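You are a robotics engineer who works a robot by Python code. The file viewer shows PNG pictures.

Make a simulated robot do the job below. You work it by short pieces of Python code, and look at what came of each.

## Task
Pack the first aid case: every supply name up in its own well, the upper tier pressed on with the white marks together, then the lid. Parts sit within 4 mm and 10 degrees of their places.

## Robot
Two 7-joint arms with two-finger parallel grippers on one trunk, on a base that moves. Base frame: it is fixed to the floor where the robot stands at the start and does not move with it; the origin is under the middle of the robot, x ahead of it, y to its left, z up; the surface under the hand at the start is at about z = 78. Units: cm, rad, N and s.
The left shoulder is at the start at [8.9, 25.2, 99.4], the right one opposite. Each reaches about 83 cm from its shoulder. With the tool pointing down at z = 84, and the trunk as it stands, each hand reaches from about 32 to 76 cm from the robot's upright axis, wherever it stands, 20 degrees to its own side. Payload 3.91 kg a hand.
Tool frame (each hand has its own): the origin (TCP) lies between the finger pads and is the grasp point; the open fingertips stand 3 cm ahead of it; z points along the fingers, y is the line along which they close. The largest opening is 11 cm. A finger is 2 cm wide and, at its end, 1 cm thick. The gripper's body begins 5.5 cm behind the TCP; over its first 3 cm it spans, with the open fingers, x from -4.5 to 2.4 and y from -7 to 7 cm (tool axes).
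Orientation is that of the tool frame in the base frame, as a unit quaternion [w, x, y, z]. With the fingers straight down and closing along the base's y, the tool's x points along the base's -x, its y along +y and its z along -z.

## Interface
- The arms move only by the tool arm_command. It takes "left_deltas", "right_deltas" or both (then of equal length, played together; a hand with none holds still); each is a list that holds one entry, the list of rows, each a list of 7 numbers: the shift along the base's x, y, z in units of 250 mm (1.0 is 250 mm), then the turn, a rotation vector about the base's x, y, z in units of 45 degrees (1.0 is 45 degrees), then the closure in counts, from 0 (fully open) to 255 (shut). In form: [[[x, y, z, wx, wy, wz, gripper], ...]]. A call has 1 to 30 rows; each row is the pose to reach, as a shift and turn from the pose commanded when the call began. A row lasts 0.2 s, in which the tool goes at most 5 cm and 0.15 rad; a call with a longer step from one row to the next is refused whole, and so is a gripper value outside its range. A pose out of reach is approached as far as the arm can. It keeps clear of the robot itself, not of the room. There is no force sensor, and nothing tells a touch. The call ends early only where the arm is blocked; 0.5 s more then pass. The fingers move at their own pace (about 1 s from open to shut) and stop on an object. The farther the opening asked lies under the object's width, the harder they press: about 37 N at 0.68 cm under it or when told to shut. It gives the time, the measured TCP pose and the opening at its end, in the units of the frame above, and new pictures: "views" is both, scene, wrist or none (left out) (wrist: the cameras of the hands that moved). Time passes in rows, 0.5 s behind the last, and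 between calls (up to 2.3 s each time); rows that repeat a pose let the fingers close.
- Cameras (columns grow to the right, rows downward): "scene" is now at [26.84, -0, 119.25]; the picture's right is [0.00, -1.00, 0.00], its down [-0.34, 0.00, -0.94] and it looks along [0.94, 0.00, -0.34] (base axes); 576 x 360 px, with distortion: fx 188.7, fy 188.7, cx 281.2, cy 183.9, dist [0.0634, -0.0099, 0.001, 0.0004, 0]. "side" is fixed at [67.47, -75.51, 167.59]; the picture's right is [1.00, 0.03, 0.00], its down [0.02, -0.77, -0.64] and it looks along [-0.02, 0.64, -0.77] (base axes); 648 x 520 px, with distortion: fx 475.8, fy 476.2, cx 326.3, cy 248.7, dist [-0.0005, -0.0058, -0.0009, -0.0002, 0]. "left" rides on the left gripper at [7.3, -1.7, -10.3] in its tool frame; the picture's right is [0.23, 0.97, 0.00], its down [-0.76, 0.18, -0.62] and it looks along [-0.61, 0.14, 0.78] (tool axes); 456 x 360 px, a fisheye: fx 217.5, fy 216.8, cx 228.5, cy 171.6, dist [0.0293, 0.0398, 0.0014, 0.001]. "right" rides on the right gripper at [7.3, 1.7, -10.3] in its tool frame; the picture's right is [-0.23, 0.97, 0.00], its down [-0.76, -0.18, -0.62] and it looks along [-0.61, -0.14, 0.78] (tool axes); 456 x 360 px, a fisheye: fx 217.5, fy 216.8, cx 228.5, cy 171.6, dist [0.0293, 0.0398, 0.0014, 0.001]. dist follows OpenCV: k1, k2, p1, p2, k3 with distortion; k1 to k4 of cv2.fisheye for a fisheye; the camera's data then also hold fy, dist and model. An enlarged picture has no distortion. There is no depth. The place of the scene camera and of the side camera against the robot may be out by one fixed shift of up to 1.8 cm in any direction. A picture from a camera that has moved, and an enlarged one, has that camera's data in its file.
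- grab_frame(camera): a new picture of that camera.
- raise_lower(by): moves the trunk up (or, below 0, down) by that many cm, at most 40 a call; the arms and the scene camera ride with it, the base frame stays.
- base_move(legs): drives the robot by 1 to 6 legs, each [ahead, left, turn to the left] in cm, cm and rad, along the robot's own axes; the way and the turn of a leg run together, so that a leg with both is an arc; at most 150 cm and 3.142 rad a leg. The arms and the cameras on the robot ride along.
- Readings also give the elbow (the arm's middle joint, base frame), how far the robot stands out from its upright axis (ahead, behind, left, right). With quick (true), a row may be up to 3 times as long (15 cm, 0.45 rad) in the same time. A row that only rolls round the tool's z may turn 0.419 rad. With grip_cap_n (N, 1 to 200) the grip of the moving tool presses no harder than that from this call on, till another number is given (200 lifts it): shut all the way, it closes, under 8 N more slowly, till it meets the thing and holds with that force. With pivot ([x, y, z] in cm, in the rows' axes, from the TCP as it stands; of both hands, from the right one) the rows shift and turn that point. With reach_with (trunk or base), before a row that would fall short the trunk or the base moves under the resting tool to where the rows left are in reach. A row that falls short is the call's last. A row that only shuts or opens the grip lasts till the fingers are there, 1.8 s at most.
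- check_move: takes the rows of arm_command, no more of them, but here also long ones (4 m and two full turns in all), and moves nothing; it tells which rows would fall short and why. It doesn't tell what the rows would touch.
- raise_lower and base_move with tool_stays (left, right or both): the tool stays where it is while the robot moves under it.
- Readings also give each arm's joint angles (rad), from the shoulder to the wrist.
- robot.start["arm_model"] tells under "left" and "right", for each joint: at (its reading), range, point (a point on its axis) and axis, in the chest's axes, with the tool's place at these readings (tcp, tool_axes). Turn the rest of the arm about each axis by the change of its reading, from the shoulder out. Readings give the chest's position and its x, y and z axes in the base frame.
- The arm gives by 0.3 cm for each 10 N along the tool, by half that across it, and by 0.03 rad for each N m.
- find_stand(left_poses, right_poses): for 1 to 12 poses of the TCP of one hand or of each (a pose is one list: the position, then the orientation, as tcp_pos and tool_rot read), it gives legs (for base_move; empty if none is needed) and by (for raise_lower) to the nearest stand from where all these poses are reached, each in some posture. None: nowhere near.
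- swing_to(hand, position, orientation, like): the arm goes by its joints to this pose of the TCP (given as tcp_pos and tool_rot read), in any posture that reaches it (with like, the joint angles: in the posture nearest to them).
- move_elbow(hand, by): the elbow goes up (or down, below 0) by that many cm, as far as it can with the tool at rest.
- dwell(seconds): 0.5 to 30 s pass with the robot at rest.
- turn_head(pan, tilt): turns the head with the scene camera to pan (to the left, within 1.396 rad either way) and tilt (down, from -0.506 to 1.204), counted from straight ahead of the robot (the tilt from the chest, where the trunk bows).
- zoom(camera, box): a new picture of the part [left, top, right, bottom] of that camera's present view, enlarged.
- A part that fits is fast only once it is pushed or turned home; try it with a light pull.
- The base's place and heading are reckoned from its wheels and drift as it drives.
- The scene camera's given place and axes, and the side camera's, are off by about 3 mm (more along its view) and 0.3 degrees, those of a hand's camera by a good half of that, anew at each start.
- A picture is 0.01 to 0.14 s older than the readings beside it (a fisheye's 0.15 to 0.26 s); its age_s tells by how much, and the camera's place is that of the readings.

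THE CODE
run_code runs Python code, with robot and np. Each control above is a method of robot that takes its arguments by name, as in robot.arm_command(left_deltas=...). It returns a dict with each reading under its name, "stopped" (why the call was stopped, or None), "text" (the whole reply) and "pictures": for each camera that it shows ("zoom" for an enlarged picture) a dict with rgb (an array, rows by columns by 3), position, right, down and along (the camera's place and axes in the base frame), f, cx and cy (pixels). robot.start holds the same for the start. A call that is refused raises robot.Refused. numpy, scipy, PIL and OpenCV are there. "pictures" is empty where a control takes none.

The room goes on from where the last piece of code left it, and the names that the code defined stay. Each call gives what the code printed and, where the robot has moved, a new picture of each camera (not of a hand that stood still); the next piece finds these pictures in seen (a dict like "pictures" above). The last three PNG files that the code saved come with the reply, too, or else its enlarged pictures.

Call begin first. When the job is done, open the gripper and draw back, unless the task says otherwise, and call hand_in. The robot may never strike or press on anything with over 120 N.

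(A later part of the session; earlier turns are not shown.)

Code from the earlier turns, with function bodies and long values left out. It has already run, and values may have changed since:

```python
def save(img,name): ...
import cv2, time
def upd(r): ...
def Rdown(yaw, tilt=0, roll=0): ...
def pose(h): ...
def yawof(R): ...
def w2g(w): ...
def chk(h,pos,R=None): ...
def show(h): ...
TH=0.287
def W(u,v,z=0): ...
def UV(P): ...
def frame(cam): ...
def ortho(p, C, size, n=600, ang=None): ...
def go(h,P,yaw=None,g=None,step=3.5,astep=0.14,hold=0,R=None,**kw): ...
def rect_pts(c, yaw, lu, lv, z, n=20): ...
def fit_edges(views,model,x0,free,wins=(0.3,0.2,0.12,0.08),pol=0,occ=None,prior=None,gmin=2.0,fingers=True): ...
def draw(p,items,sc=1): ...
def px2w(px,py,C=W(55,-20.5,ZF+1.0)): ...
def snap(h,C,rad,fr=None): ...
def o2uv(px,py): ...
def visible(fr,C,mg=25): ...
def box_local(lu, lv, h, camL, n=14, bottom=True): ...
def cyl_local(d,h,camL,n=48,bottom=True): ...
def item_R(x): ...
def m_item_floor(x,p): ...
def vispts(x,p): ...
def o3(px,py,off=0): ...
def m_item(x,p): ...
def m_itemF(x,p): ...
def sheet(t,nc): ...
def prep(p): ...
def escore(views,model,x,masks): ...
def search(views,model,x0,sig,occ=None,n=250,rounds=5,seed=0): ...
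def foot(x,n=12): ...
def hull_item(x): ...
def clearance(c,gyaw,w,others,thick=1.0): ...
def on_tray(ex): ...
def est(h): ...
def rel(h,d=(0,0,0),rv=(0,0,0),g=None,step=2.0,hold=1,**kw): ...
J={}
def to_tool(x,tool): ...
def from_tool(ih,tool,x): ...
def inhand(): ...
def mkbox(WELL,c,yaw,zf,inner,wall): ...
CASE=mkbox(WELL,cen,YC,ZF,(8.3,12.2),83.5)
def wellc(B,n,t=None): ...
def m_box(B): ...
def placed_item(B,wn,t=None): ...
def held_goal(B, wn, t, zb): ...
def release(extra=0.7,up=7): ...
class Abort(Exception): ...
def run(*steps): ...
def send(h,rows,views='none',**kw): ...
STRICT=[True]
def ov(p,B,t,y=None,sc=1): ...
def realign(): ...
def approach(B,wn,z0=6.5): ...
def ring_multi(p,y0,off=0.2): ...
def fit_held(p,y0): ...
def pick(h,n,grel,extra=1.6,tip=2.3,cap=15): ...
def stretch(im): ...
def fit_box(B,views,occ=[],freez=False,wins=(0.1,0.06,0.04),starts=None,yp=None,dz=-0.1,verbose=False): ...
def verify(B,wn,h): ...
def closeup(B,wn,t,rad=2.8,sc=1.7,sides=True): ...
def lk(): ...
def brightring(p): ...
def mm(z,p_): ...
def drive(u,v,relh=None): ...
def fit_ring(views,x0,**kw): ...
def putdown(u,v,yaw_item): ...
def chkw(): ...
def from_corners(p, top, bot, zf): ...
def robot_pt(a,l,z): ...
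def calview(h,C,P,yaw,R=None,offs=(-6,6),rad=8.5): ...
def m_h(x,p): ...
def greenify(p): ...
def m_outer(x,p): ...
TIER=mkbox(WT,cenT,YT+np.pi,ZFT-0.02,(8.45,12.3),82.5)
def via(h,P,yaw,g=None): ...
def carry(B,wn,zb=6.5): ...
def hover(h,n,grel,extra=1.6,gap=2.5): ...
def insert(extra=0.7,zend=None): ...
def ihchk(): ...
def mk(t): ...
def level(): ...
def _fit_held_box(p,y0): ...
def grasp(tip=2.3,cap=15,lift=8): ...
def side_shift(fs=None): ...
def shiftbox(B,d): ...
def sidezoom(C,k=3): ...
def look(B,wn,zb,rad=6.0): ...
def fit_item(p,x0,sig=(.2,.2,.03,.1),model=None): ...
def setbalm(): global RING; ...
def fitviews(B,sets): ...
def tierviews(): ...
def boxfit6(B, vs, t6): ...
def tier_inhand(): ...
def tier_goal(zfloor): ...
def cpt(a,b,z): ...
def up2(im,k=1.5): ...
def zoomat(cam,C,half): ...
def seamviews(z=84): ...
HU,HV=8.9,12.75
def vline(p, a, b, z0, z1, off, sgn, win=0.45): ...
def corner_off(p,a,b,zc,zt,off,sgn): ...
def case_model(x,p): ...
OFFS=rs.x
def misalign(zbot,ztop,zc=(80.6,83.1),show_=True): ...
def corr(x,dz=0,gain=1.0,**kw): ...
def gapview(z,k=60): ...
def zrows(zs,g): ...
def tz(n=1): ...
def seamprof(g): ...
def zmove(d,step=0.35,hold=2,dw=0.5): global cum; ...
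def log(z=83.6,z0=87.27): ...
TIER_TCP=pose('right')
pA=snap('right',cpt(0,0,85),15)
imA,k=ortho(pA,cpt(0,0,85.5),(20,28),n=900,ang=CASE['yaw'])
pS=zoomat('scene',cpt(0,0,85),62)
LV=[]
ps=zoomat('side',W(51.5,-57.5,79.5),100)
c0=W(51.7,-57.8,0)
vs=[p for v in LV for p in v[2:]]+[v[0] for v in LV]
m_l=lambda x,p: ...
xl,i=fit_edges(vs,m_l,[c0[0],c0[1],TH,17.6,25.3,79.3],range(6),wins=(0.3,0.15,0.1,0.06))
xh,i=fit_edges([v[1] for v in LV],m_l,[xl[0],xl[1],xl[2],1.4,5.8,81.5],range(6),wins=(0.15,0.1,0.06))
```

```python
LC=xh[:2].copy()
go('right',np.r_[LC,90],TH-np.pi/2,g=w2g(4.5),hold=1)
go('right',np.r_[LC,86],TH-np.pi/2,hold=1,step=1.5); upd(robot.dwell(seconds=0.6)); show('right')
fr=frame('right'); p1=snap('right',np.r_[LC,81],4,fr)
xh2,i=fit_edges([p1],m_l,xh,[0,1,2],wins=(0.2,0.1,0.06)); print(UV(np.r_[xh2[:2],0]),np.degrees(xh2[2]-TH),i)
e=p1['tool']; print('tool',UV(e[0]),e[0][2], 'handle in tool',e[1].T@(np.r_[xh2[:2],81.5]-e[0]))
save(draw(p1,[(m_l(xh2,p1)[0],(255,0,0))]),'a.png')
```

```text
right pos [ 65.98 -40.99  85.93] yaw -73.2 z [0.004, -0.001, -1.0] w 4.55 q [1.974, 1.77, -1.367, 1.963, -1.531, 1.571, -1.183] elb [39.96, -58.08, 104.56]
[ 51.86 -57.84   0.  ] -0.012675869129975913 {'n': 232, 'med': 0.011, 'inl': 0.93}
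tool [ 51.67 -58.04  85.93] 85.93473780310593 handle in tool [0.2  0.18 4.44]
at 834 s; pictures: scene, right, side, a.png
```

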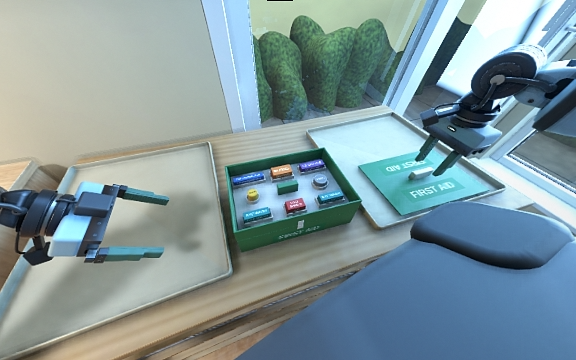

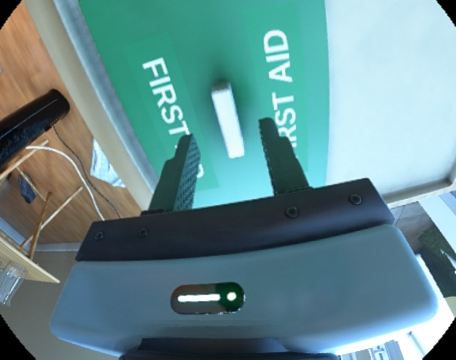

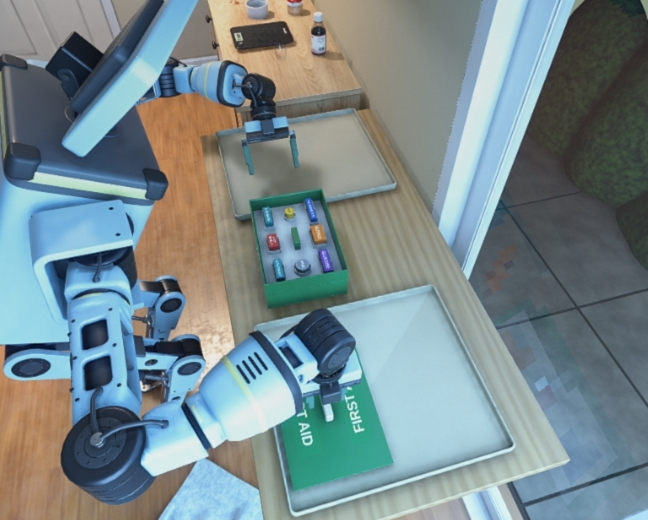

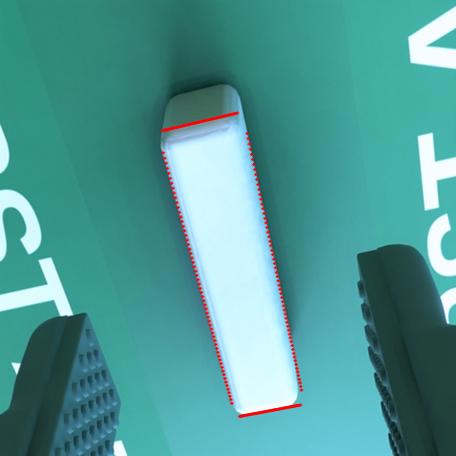

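```python
d=np.r_[xh2[:2]-e[0][:2],0]*0.85
rel('right',d+[0,0,82.8-85.93],step=1.0,hold=2); upd(robot.dwell(seconds=0.6)); show('right')
p1=snap('right',np.r_[LC,81],4)
xh2,i=fit_edges([p1],m_l,xh2,[0,1,2],wins=(0.2,0.1,0.06)); e=p1['tool']; ih=e[1].T@(np.r_[xh2[:2],81.5]-e[0]); print('handle in tool',ih,i)
assert abs(ih[0])<0.35 and abs(ih[1])<0.3
rel('right',(0,0,0),g=255,hold=7,grip_cap_n=12); show('right')
rel('right',(0,0,0),g=255,hold=4,grip_cap_n=200); upd(robot.dwell(seconds=0.6)); show('right')
p2=snap('right',np.r_[LC,81],4)
save(np.hstack([draw(p1,[(m_l(xh2,p1)[0],(255,0,0))]),p2['rgb'],cv2.resize(zoomat('scene',np.r_[LC,81],25)['rgb'],(730,456))]),'a.png')
```

```text
right pos [ 66.22 -40.75  82.73] yaw -73.2 z [0.004, -0.001, -1.0] w 4.55 q [1.922, 1.758, -1.417, 1.958, -1.562, 1.473, -1.176] elb [40.52, -57.65, 104.67]
handle in tool [ 0.1  -0.    1.24] {'n': 216, 'med': 0.007, 'inl': 0.7}
right pos [ 66.22 -40.76  82.74] yaw -73.2 z [0.004, -0.001, -1.0] w 1.38 q [1.922, 1.758, -1.417, 1.958, -1.562, 1.475, -1.176] elb [40.52, -57.65, 104.67]
right pos [ 66.22 -40.76  82.74] yaw -73.2 z [0.004, -0.001, -1.0] w 1.34 q [1.922, 1.758, -1.417, 1.958, -1.562, 1.475, -1.176] elb [40.52, -57.65, 104.67]
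at 842 s; pictures: scene, right, side, a.png
```

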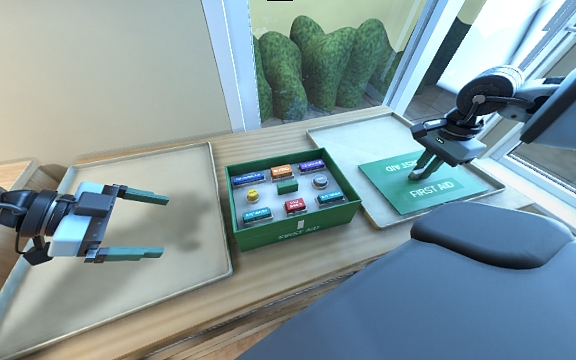

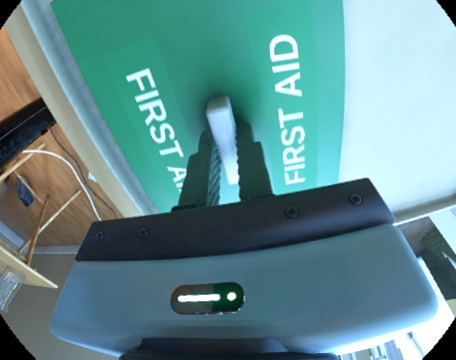

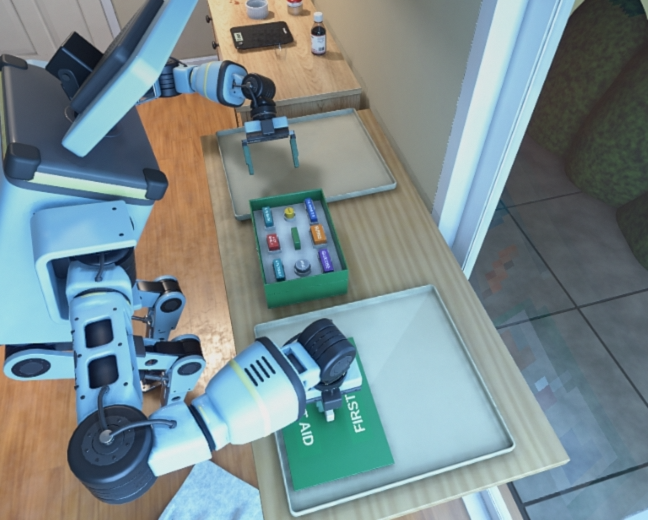

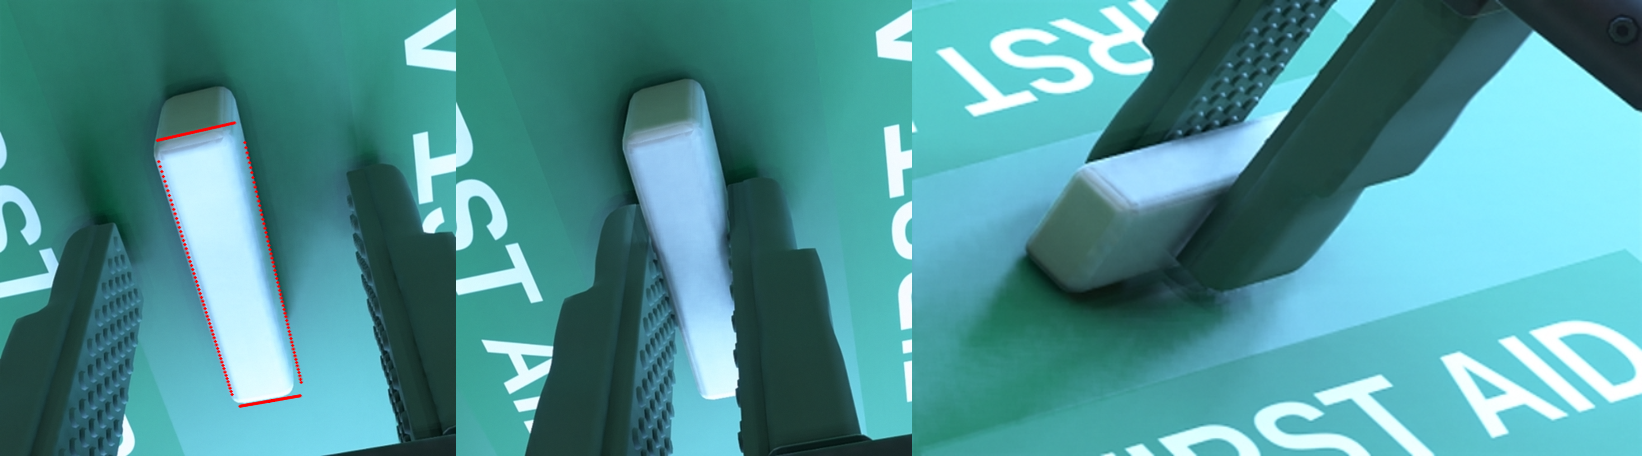

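```python
rel('right',(0,0,2),step=0.5,hold=0)
rel('right',(0,0,11),step=1.5,hold=1); upd(robot.dwell(seconds=0.5)); show('right')
rel('left',(0,0,3.5),step=1.5,hold=1); upd(robot.dwell(seconds=0.5)); show('left')
p3=snap('right',pose('right')[0]+[0,0,-1.7],4)
save(np.hstack([p2['rgb'],p3['rgb']]),'a.png')
save(zoomat('scene',pose('right')[0]+[0,0,-3.5],75)['rgb'],'b.png')
```

```text
right pos [ 66.2  -40.81  95.76] yaw -73.2 z [0.004, -0.001, -1.0] w 1.34 q [2.04, 1.7, -1.098, 1.892, -1.442, 1.892, -1.164] elb [41.94, -57.24, 104.57]
left pos [49.6  23.02 88.83] yaw -73.6 z [0.212, -0.728, -0.652] w 11.0 q [1.822, 0.747, -1.161, 1.763, -1.145, 1.197, 2.26] elb [17.08, 47.56, 95.33]
at 847 s; pictures: scene, right, left, side, a.png, b.png
```

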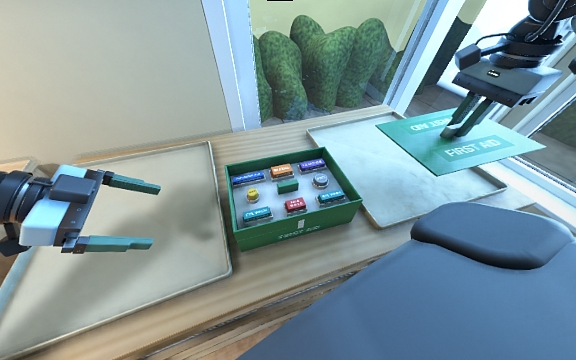

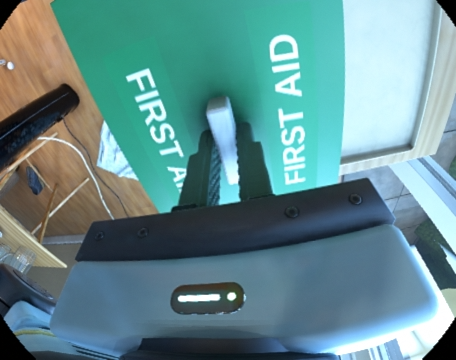

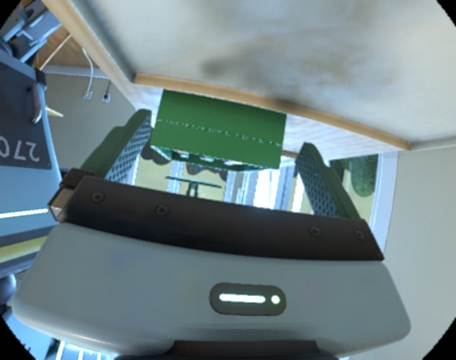

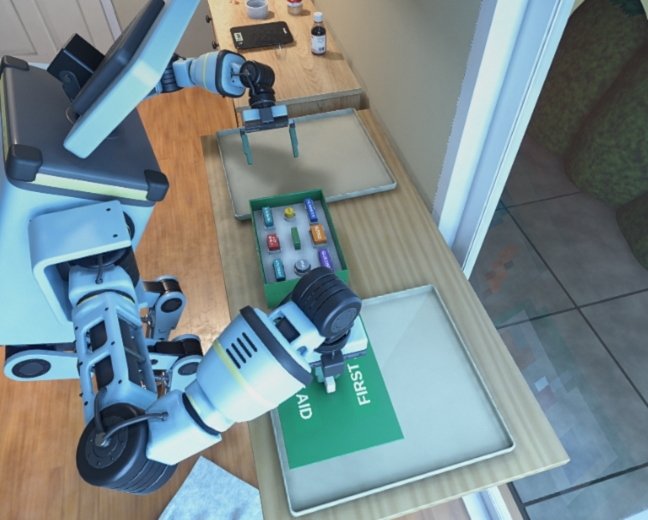

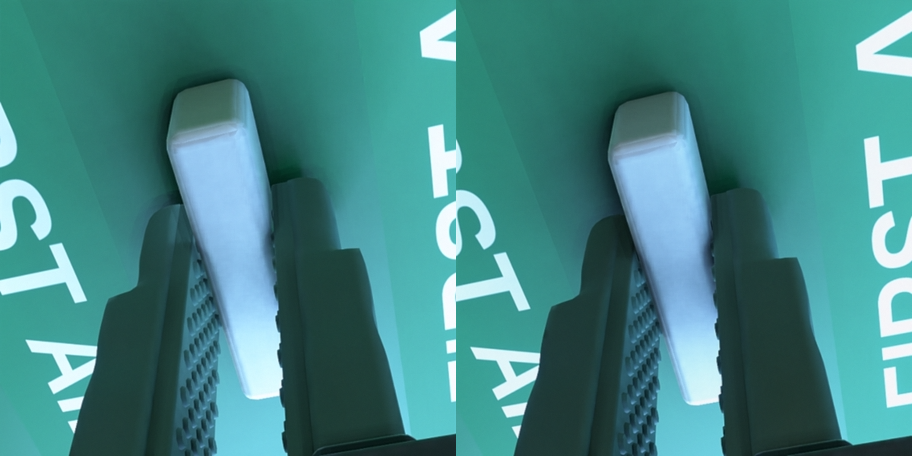

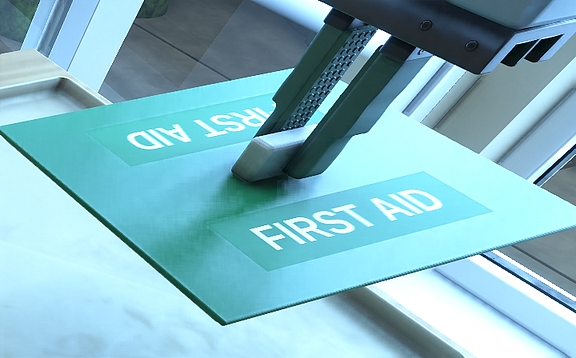

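```python
Pg=np.r_[57.88,-4.43,96.0]; Rg=Rdown(CASE['yaw']-np.pi/2)
print(np.degrees(yawof(TIER_TCP[1])),np.degrees(CASE['yaw']-np.pi/2))
go('right',Pg,np.radians(-75.0),step=2.5,hold=1)
go('right',np.r_[Pg[:2],92.8],np.radians(-75.0),step=1.0,hold=2); upd(robot.dwell(seconds=0.6)); show('right')
g=gapview(87.9); save(g,'gap.png')
S1=zoomat('scene',cpt(-HU,HV,87.5),24); S2=zoomat('scene',cpt(-HU,-HV,87.5),24)
save(np.hstack([S1['rgb'],S2['rgb']]),'b.png')
print(OFFS)
```

```text
-75.04637334210904 -74.8019383336361
right pos [58.12 -4.35 92.67] yaw -74.9 z [0.006, -0.005, -1.0] w 1.34 q [2.173, 0.785, -1.323, 2.037, -1.45, 1.801, -0.087] elb [60.44, -34.18, 104.66]
[0.75 0.59 0.59]
at 853 s; pictures: scene, right, side, gap.png, b.png
```

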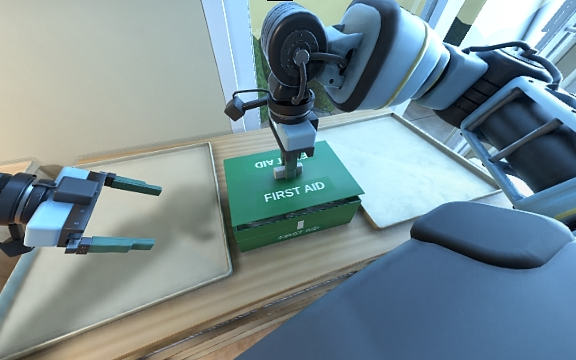

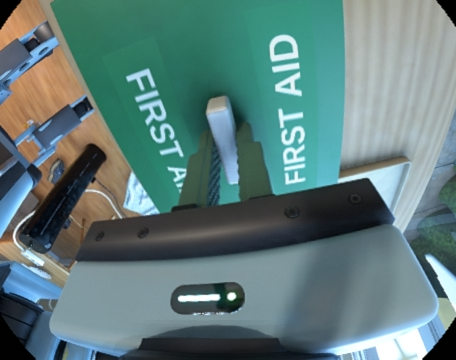

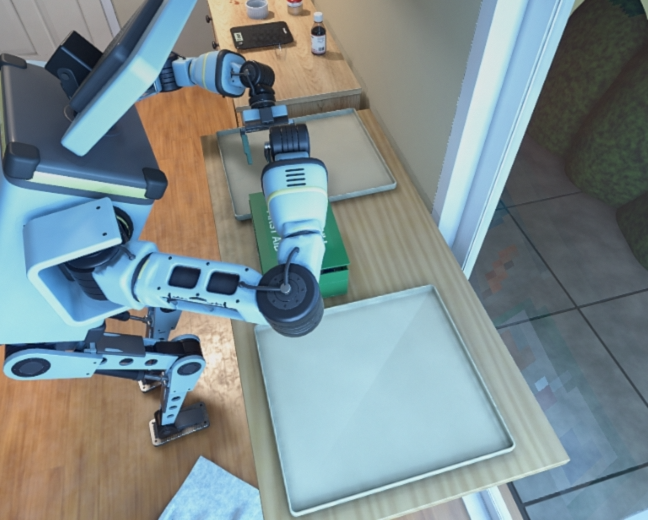

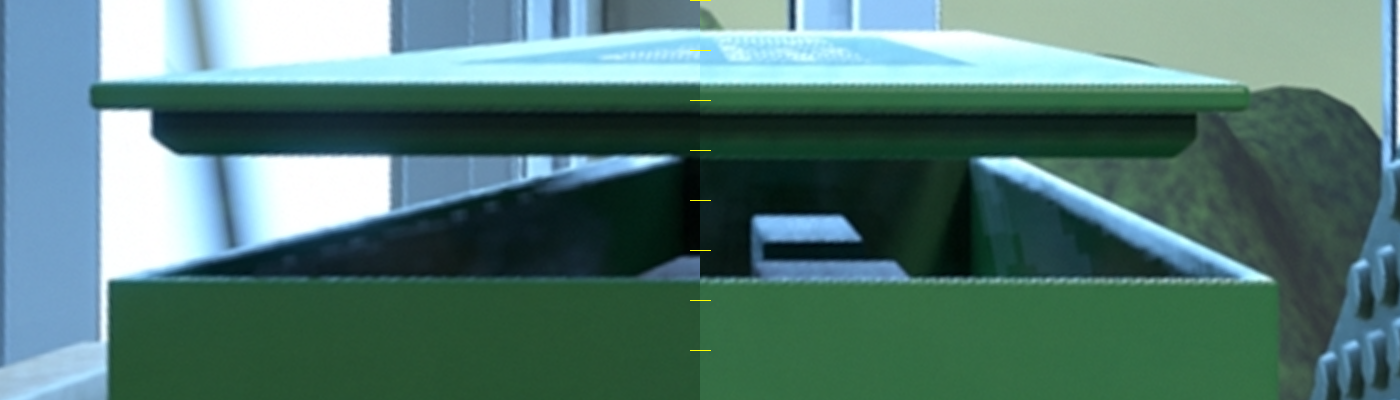

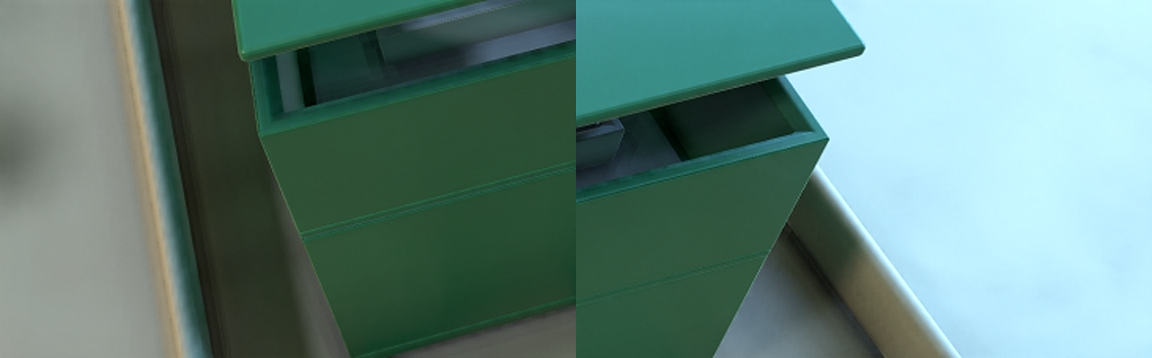

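```python
corr([0.235,-0.12,0],dz=-0.95,step=0.4,hold=2); upd(robot.dwell(seconds=0.6)); show('right')
def lidlook():
    g=gapview(87.3); 
    S1=zoomat('scene',cpt(-HU,HV,86.3)+OFFS,16); S2=zoomat('scene',cpt(-HU,-HV,86.3)+OFFS,16)
    save(g,'gap.png'); save(np.hstack([S1['rgb'],S2['rgb']]),'b.png')
lidlook()
```

```text
right pos [57.92 -4.5  91.77] yaw -74.9 z [0.005, -0.006, -1.0] w 1.34 q [2.224, 0.799, -1.403, 2.049, -1.438, 1.744, -0.089] elb [60.28, -34.81, 105.42]
at 854 s; pictures: scene, right, side, gap.png, b.png
```

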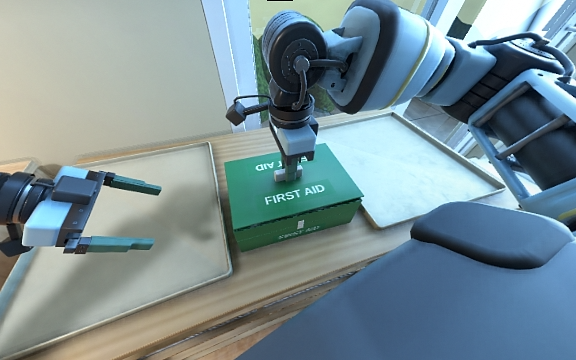

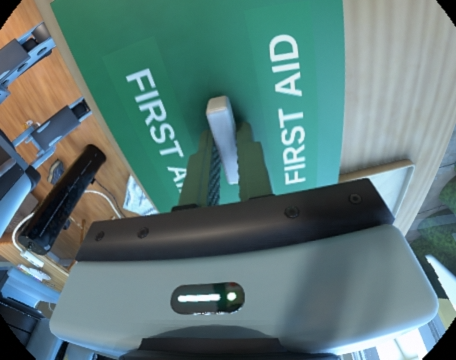

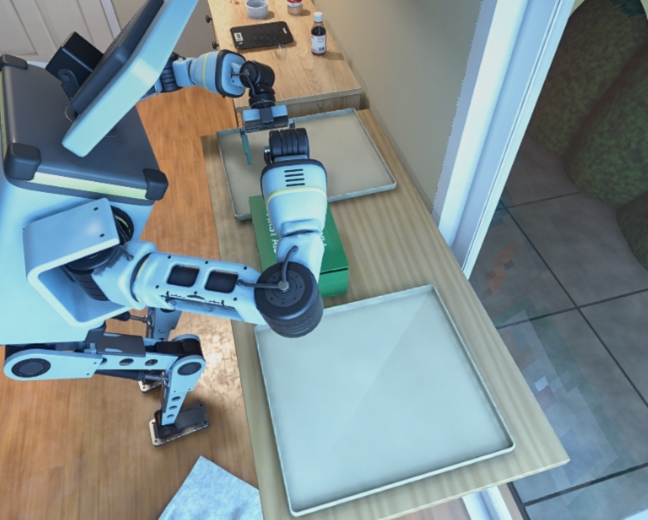

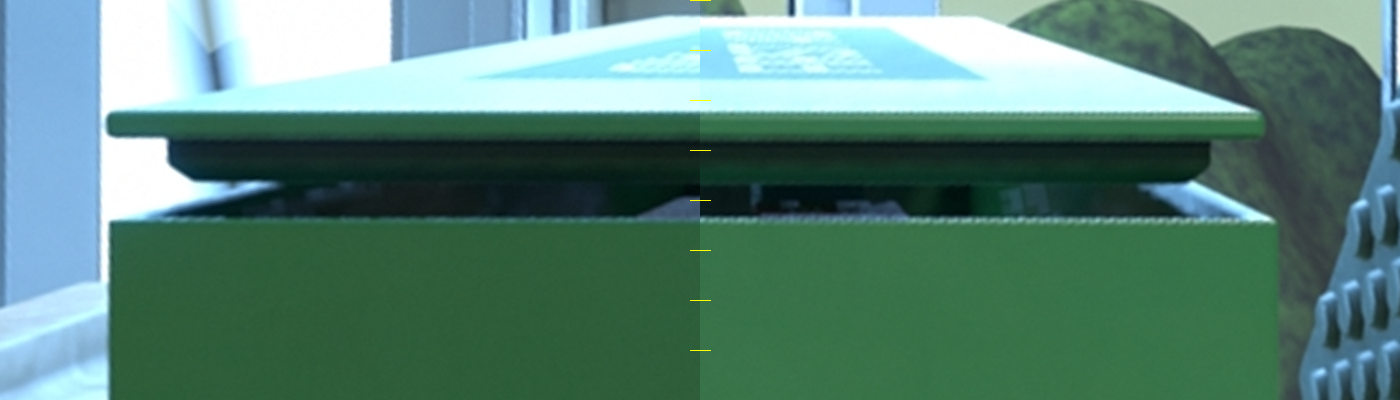

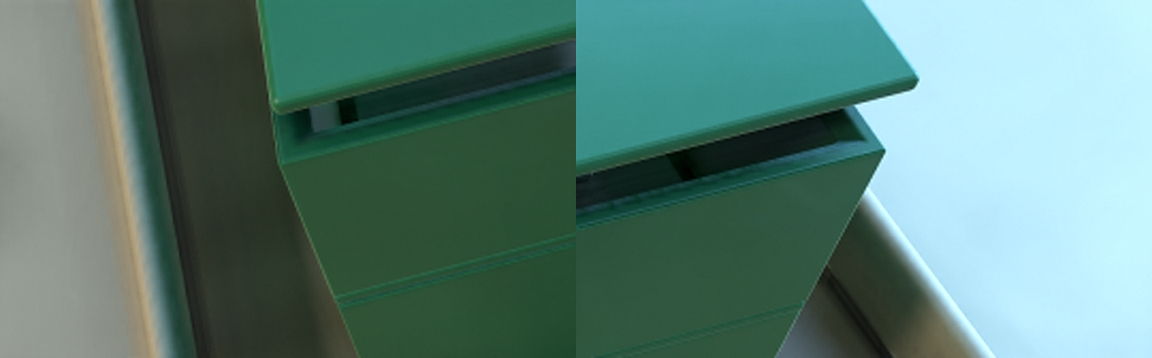

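```python
corr([0.06,-0.11,0],dz=-0.3,step=0.15,hold=2); upd(robot.dwell(seconds=0.6)); show('right'); lidlook()
```

```text
right pos [57.95 -4.4  91.58] yaw -74.9 z [0.005, -0.006, -1.0] w 1.34 q [2.218, 0.799, -1.407, 2.053, -1.443, 1.74, -0.086] elb [60.49, -34.17, 105.27]
at 856 s; pictures: scene, side, gap.png, b.png
```

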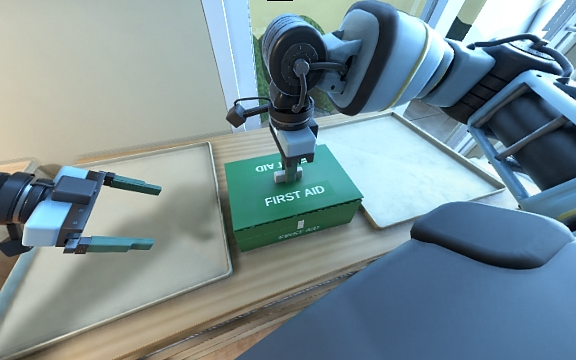

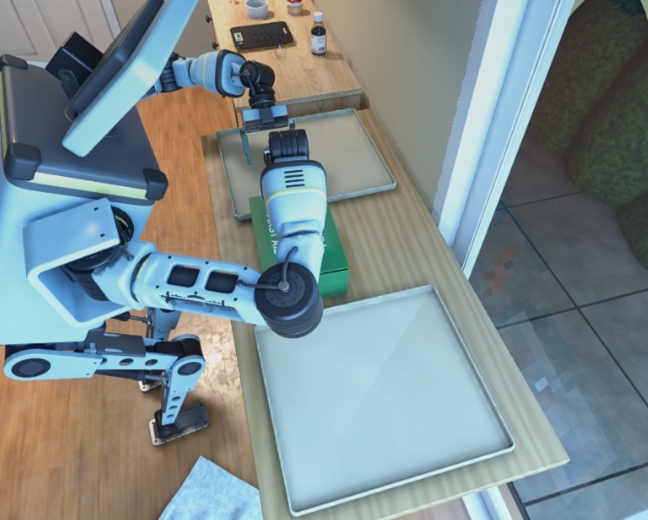

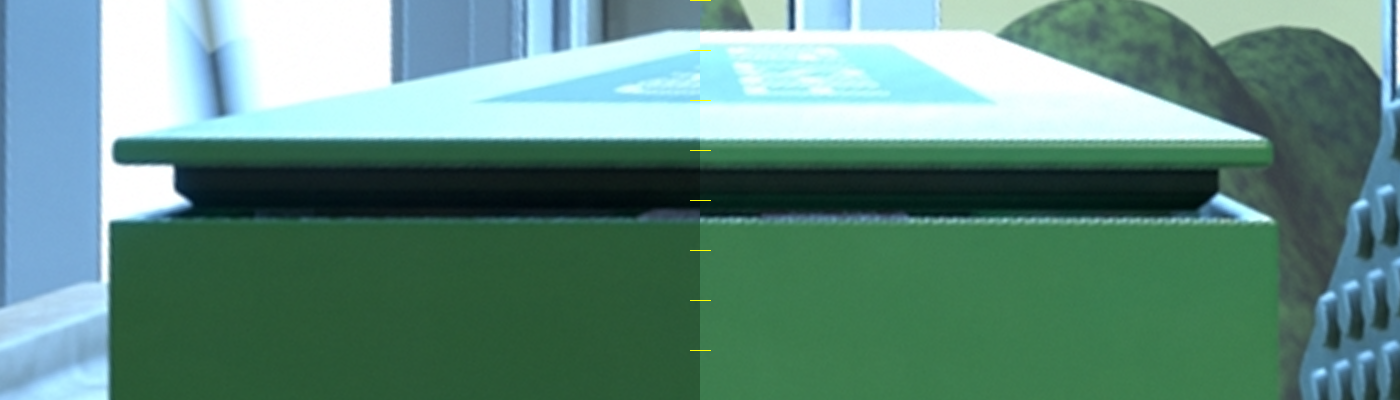

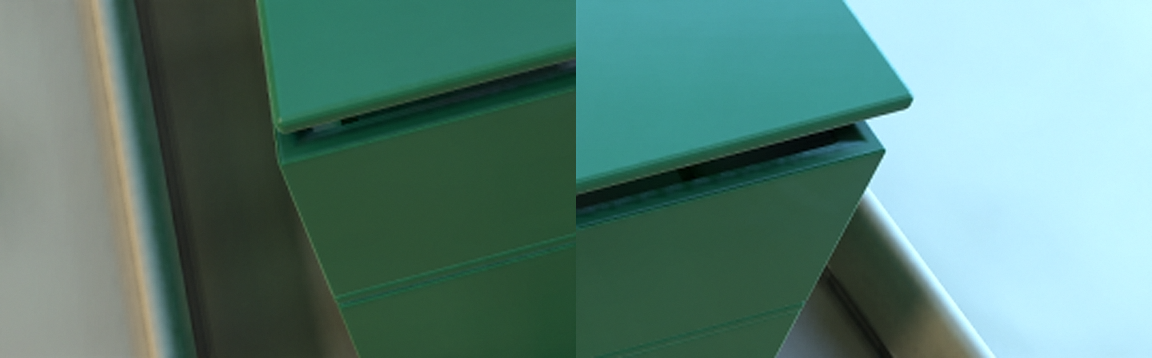

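```python
corr([0,-0.07,0],dz=-0.15,step=0.1,hold=1); upd(robot.dwell(seconds=0.5))
cum=0.40; gs=[]; Z0L=91.0
def logl():
    g=gapview(87.1); gs.append(g[130:250]); print('cum %.2f'%cum,'meas %.2f'%(tz()-Z0L),np.round(pose('right')[0][:2],2),seamprof(g))
logl()
for d in (-0.1,-0.1,-0.1,-0.1,-0.1,-0.1):
    zmove(d,step=0.05,hold=1); logl()
lidlook(); save(np.vstack(gs),'gap2.png')
```

```text
cum 0.40 meas 0.33 [57.76 -4.35] [[(193, -59.0)], [(192, -73.0)]]
cum 0.30 meas 0.25 [57.81 -4.35] [[(193, -49.0)], [(192, -73.0)]]
cum 0.20 meas 0.08 [57.93 -4.28] [[(194, -53.0)], [(193, -60.0)]]
cum 0.10 meas 0.15 [57.76 -4.38] [[(195, -30.0)], [(194, -36.0)]]
cum 0.00 meas -0.07 [57.74 -4.22] [[(125, 159.0), (197, -22.0)], [(161, 160.0), (196, -32.0)]]
cum -0.10 meas -0.09 [57.74 -4.23] [[(126, 152.0), (197, -19.0)], [(196, -34.0)]]
cum -0.20 meas -0.11 [57.84 -4.29] [[(126, 159.0), (195, -24.0)], [(160, 159.0), (194, -33.0)]]
at 865 s; pictures: scene, right, side, gap.png, b.png, gap2.png
```

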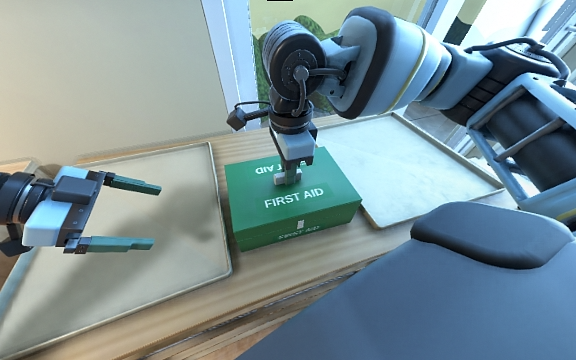

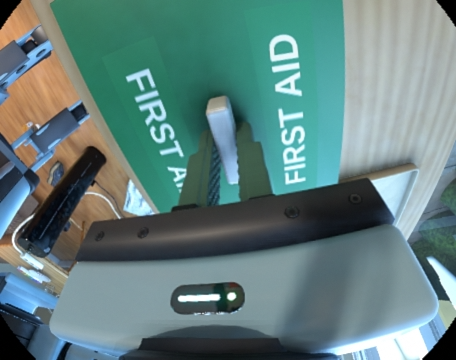

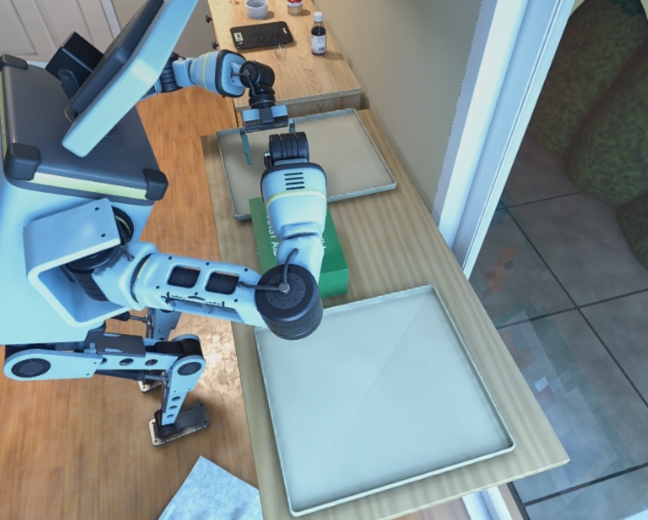

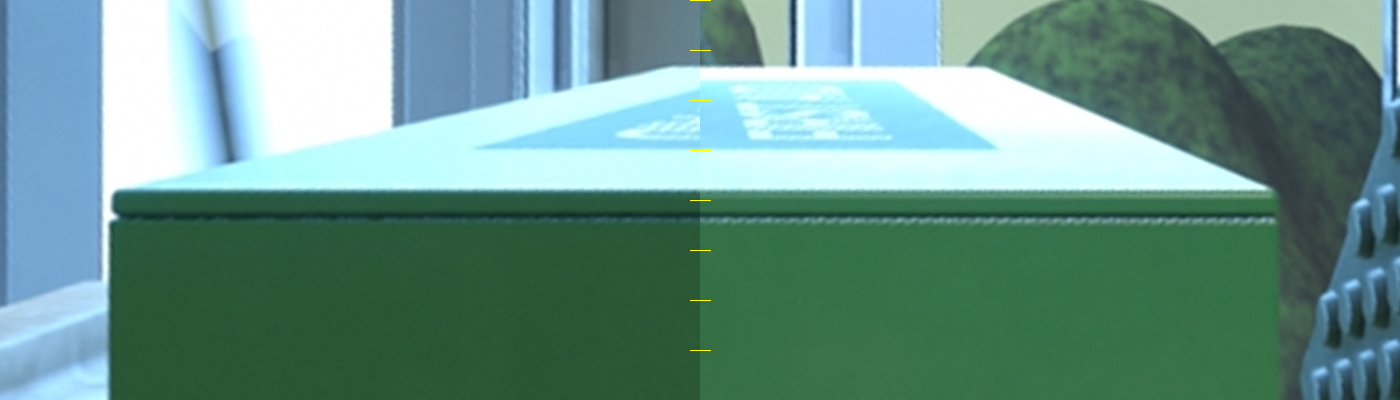

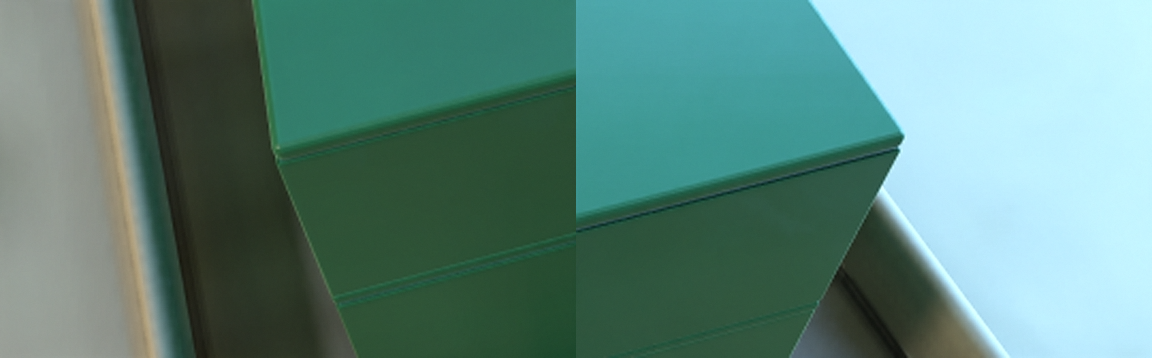

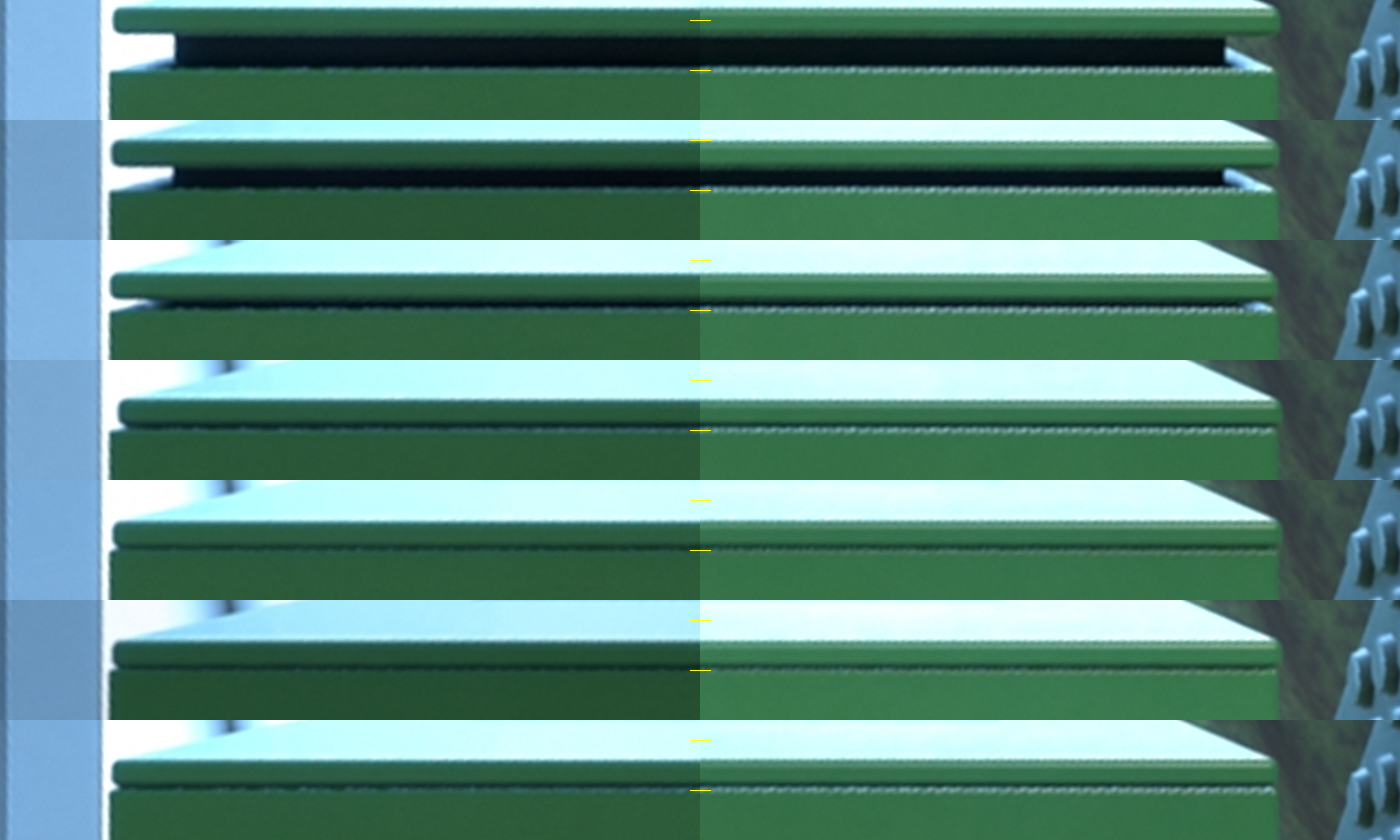

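```python
gs=[]
zmove(-1.35,dw=1.0); logl()
zmove(0.95,step=0.25); logl()
zmove(0.45,step=0.15); logl()
save(np.vstack(gs),'gap2.png')
p3=snap('right',pose('right')[0]+[0,0,-1.7],4); save(np.hstack([p2['rgb'],p3['rgb']]),'a.png')
```

```text
cum -1.55 meas -0.12 [57.83 -4.3 ] [[(193, -24.0)], [(161, 159.0), (194, -33.0)]]
cum -0.60 meas -0.12 [57.83 -4.3 ] [[(130, 157.0), (199, -23.0)], [(126, 132.0), (165, 158.0), (199, -35.0)]]
cum -0.15 meas -0.12 [57.84 -4.29] [[(129, 159.0), (199, -25.0)], [(125, 132.0), (165, 158.0), (198, -33.0)]]
at 870 s; pictures: scene, side, gap2.png, a.png
```

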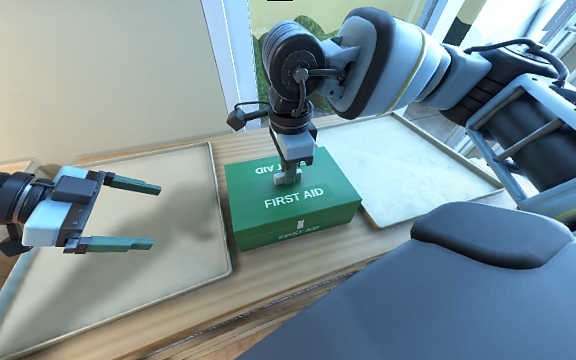

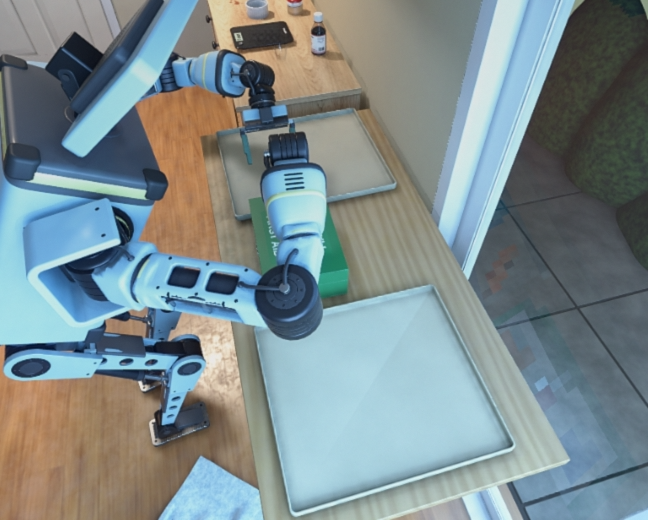

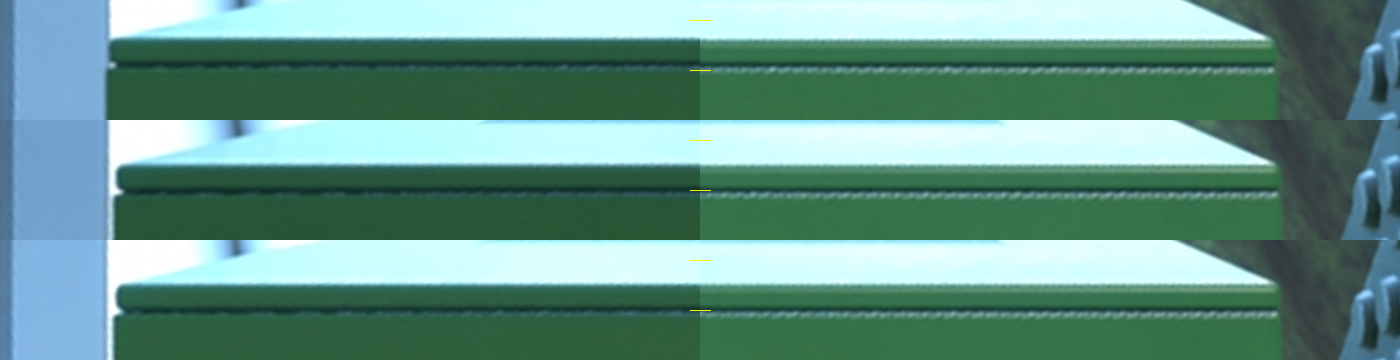

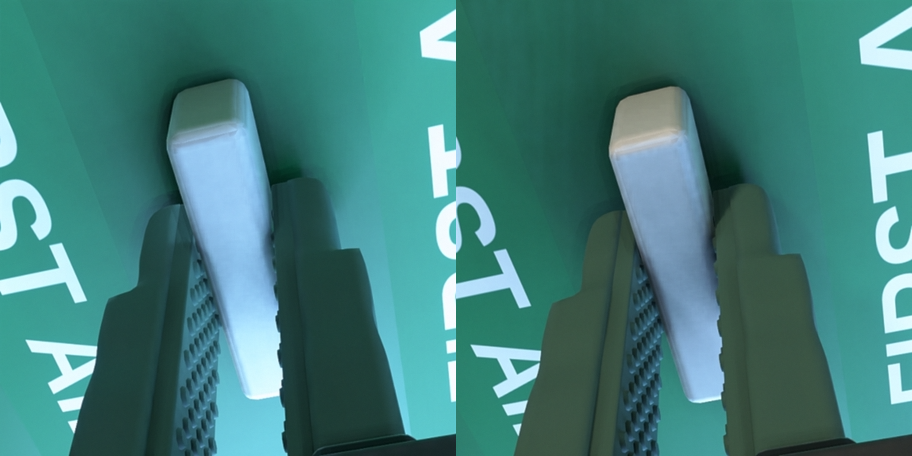

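```python
gs=[]; sc=[]
for d in (0.08,0.08,0.07):
    zmove(d,step=0.04,hold=1); logl()
    sc.append(zoomat('scene',cpt(-HU,-HV,86.3)+OFFS,16)['rgb'][60:340,100:500])
    if tz()-Z0L>-0.02: break
gt=gapview(83.6); print(seamprof(gt))
save(np.vstack(gs+[gt[130:250]]),'gap2.png'); save(np.hstack(sc),'b.png')
```

```text
cum -0.07 meas -0.12 [57.84 -4.29] [[(130, 160.0), (199, -26.0)], [(199, -36.0)]]
cum 0.01 meas -0.12 [57.84 -4.29] [[(129, 160.0), (198, -25.0)], [(165, 158.0), (198, -34.0)]]
cum 0.08 meas -0.12 [57.84 -4.29] [[(131, 158.0), (200, -25.0)], [(165, 158.0), (199, -35.0)]]
[[(189, -13.0), (209, -15.0)], [(191, -21.0), (209, -10.0)]]
at 874 s; pictures: scene, side, gap2.png, b.png
```

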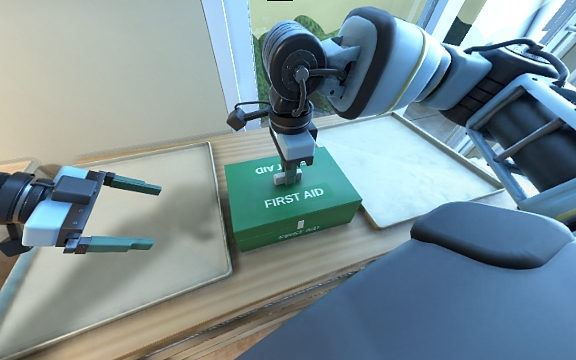

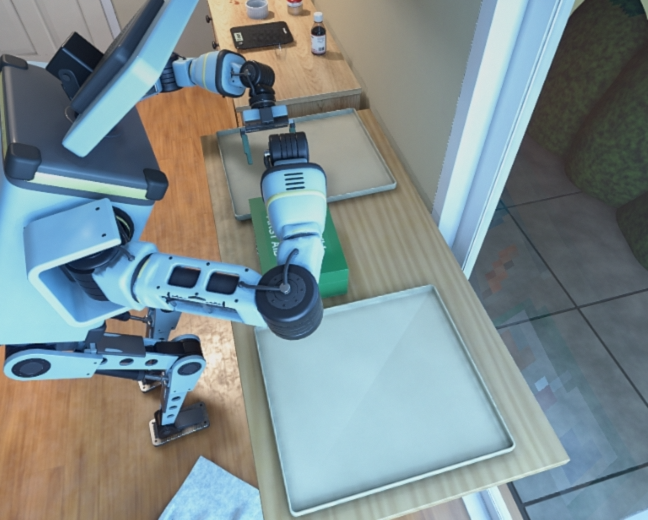

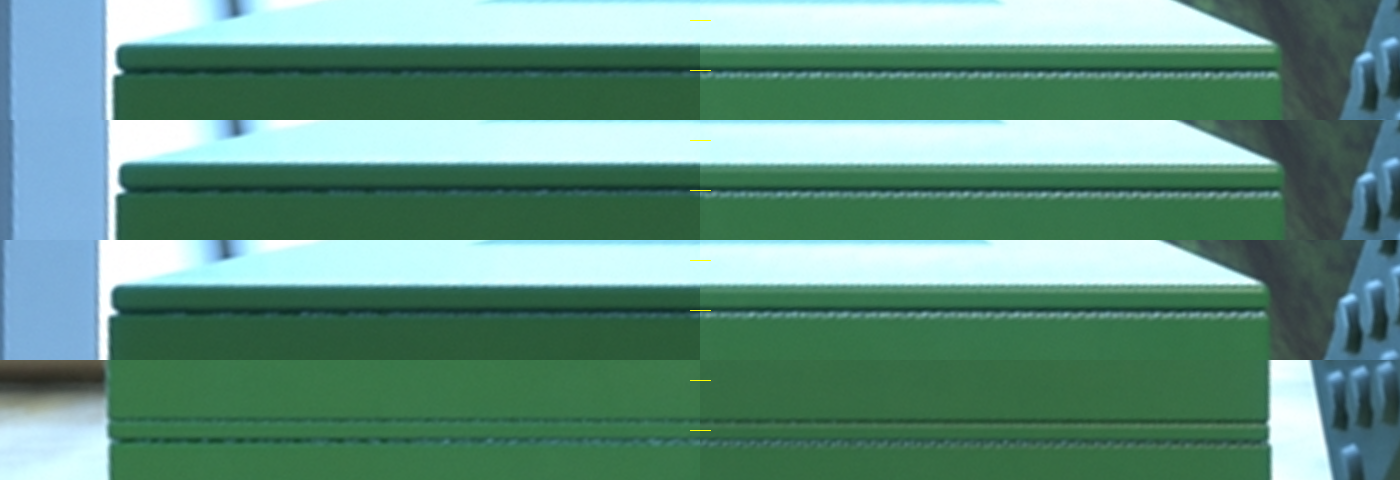

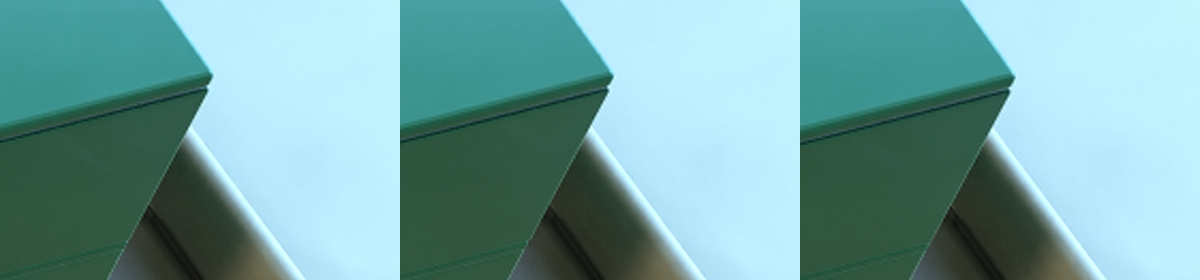

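```python
gs=[]
zmove(-0.4,step=0.1); logl()
rel('right',(0,0,0),g=w2g(5.0),hold=6); show('right')
rel('right',(0,0,10),step=1.2,hold=1); 
go('right',W(50,-42,103),TH-np.pi/2,g=0,hold=3); upd(robot.dwell(seconds=1.0)); show('right'); logl()
gt=gapview(83.6); print(seamprof(gt))
save(np.vstack(gs+[gt[130:250]]),'gap2.png')
save(cv2.resize(zoomat('scene',cpt(-3,0,85)+OFFS,85)['rgb'],None,fx=1.6,fy=1.6,interpolation=cv2.INTER_CUBIC),'b.png')
save(zoomat('side',cpt(0,0,84),95)['rgb'],'c.png')
```

```text
cum -0.32 meas -0.12 [57.84 -4.29] [[(189, -24.0)], [(155, 158.0), (189, -35.0)]]
right pos [57.77 -4.31 90.55] yaw -74.9 z [0.006, -0.002, -1.0] w 5.04 q [2.192, 0.801, -1.407, 2.061, -1.468, 1.726, -0.082] elb [60.18, -34.65, 104.51]
right pos [ 59.93 -26.17 102.78] yaw -73.7 z [0.004, -0.001, -1.0] w 10.99 q [2.508, 1.381, -1.33, 2.11, -1.189, 2.021, -0.543] elb [50.09, -51.64, 107.46]
cum -0.32 meas 11.78 [ 59.93 -26.17] [[(189, -24.0)], [(188, -34.0)]]
[[(178, -12.0), (198, -13.0)], [(180, -23.0), (198, -11.0)]]
at 883 s; pictures: scene, right, side, gap2.png, b.png, c.png
```

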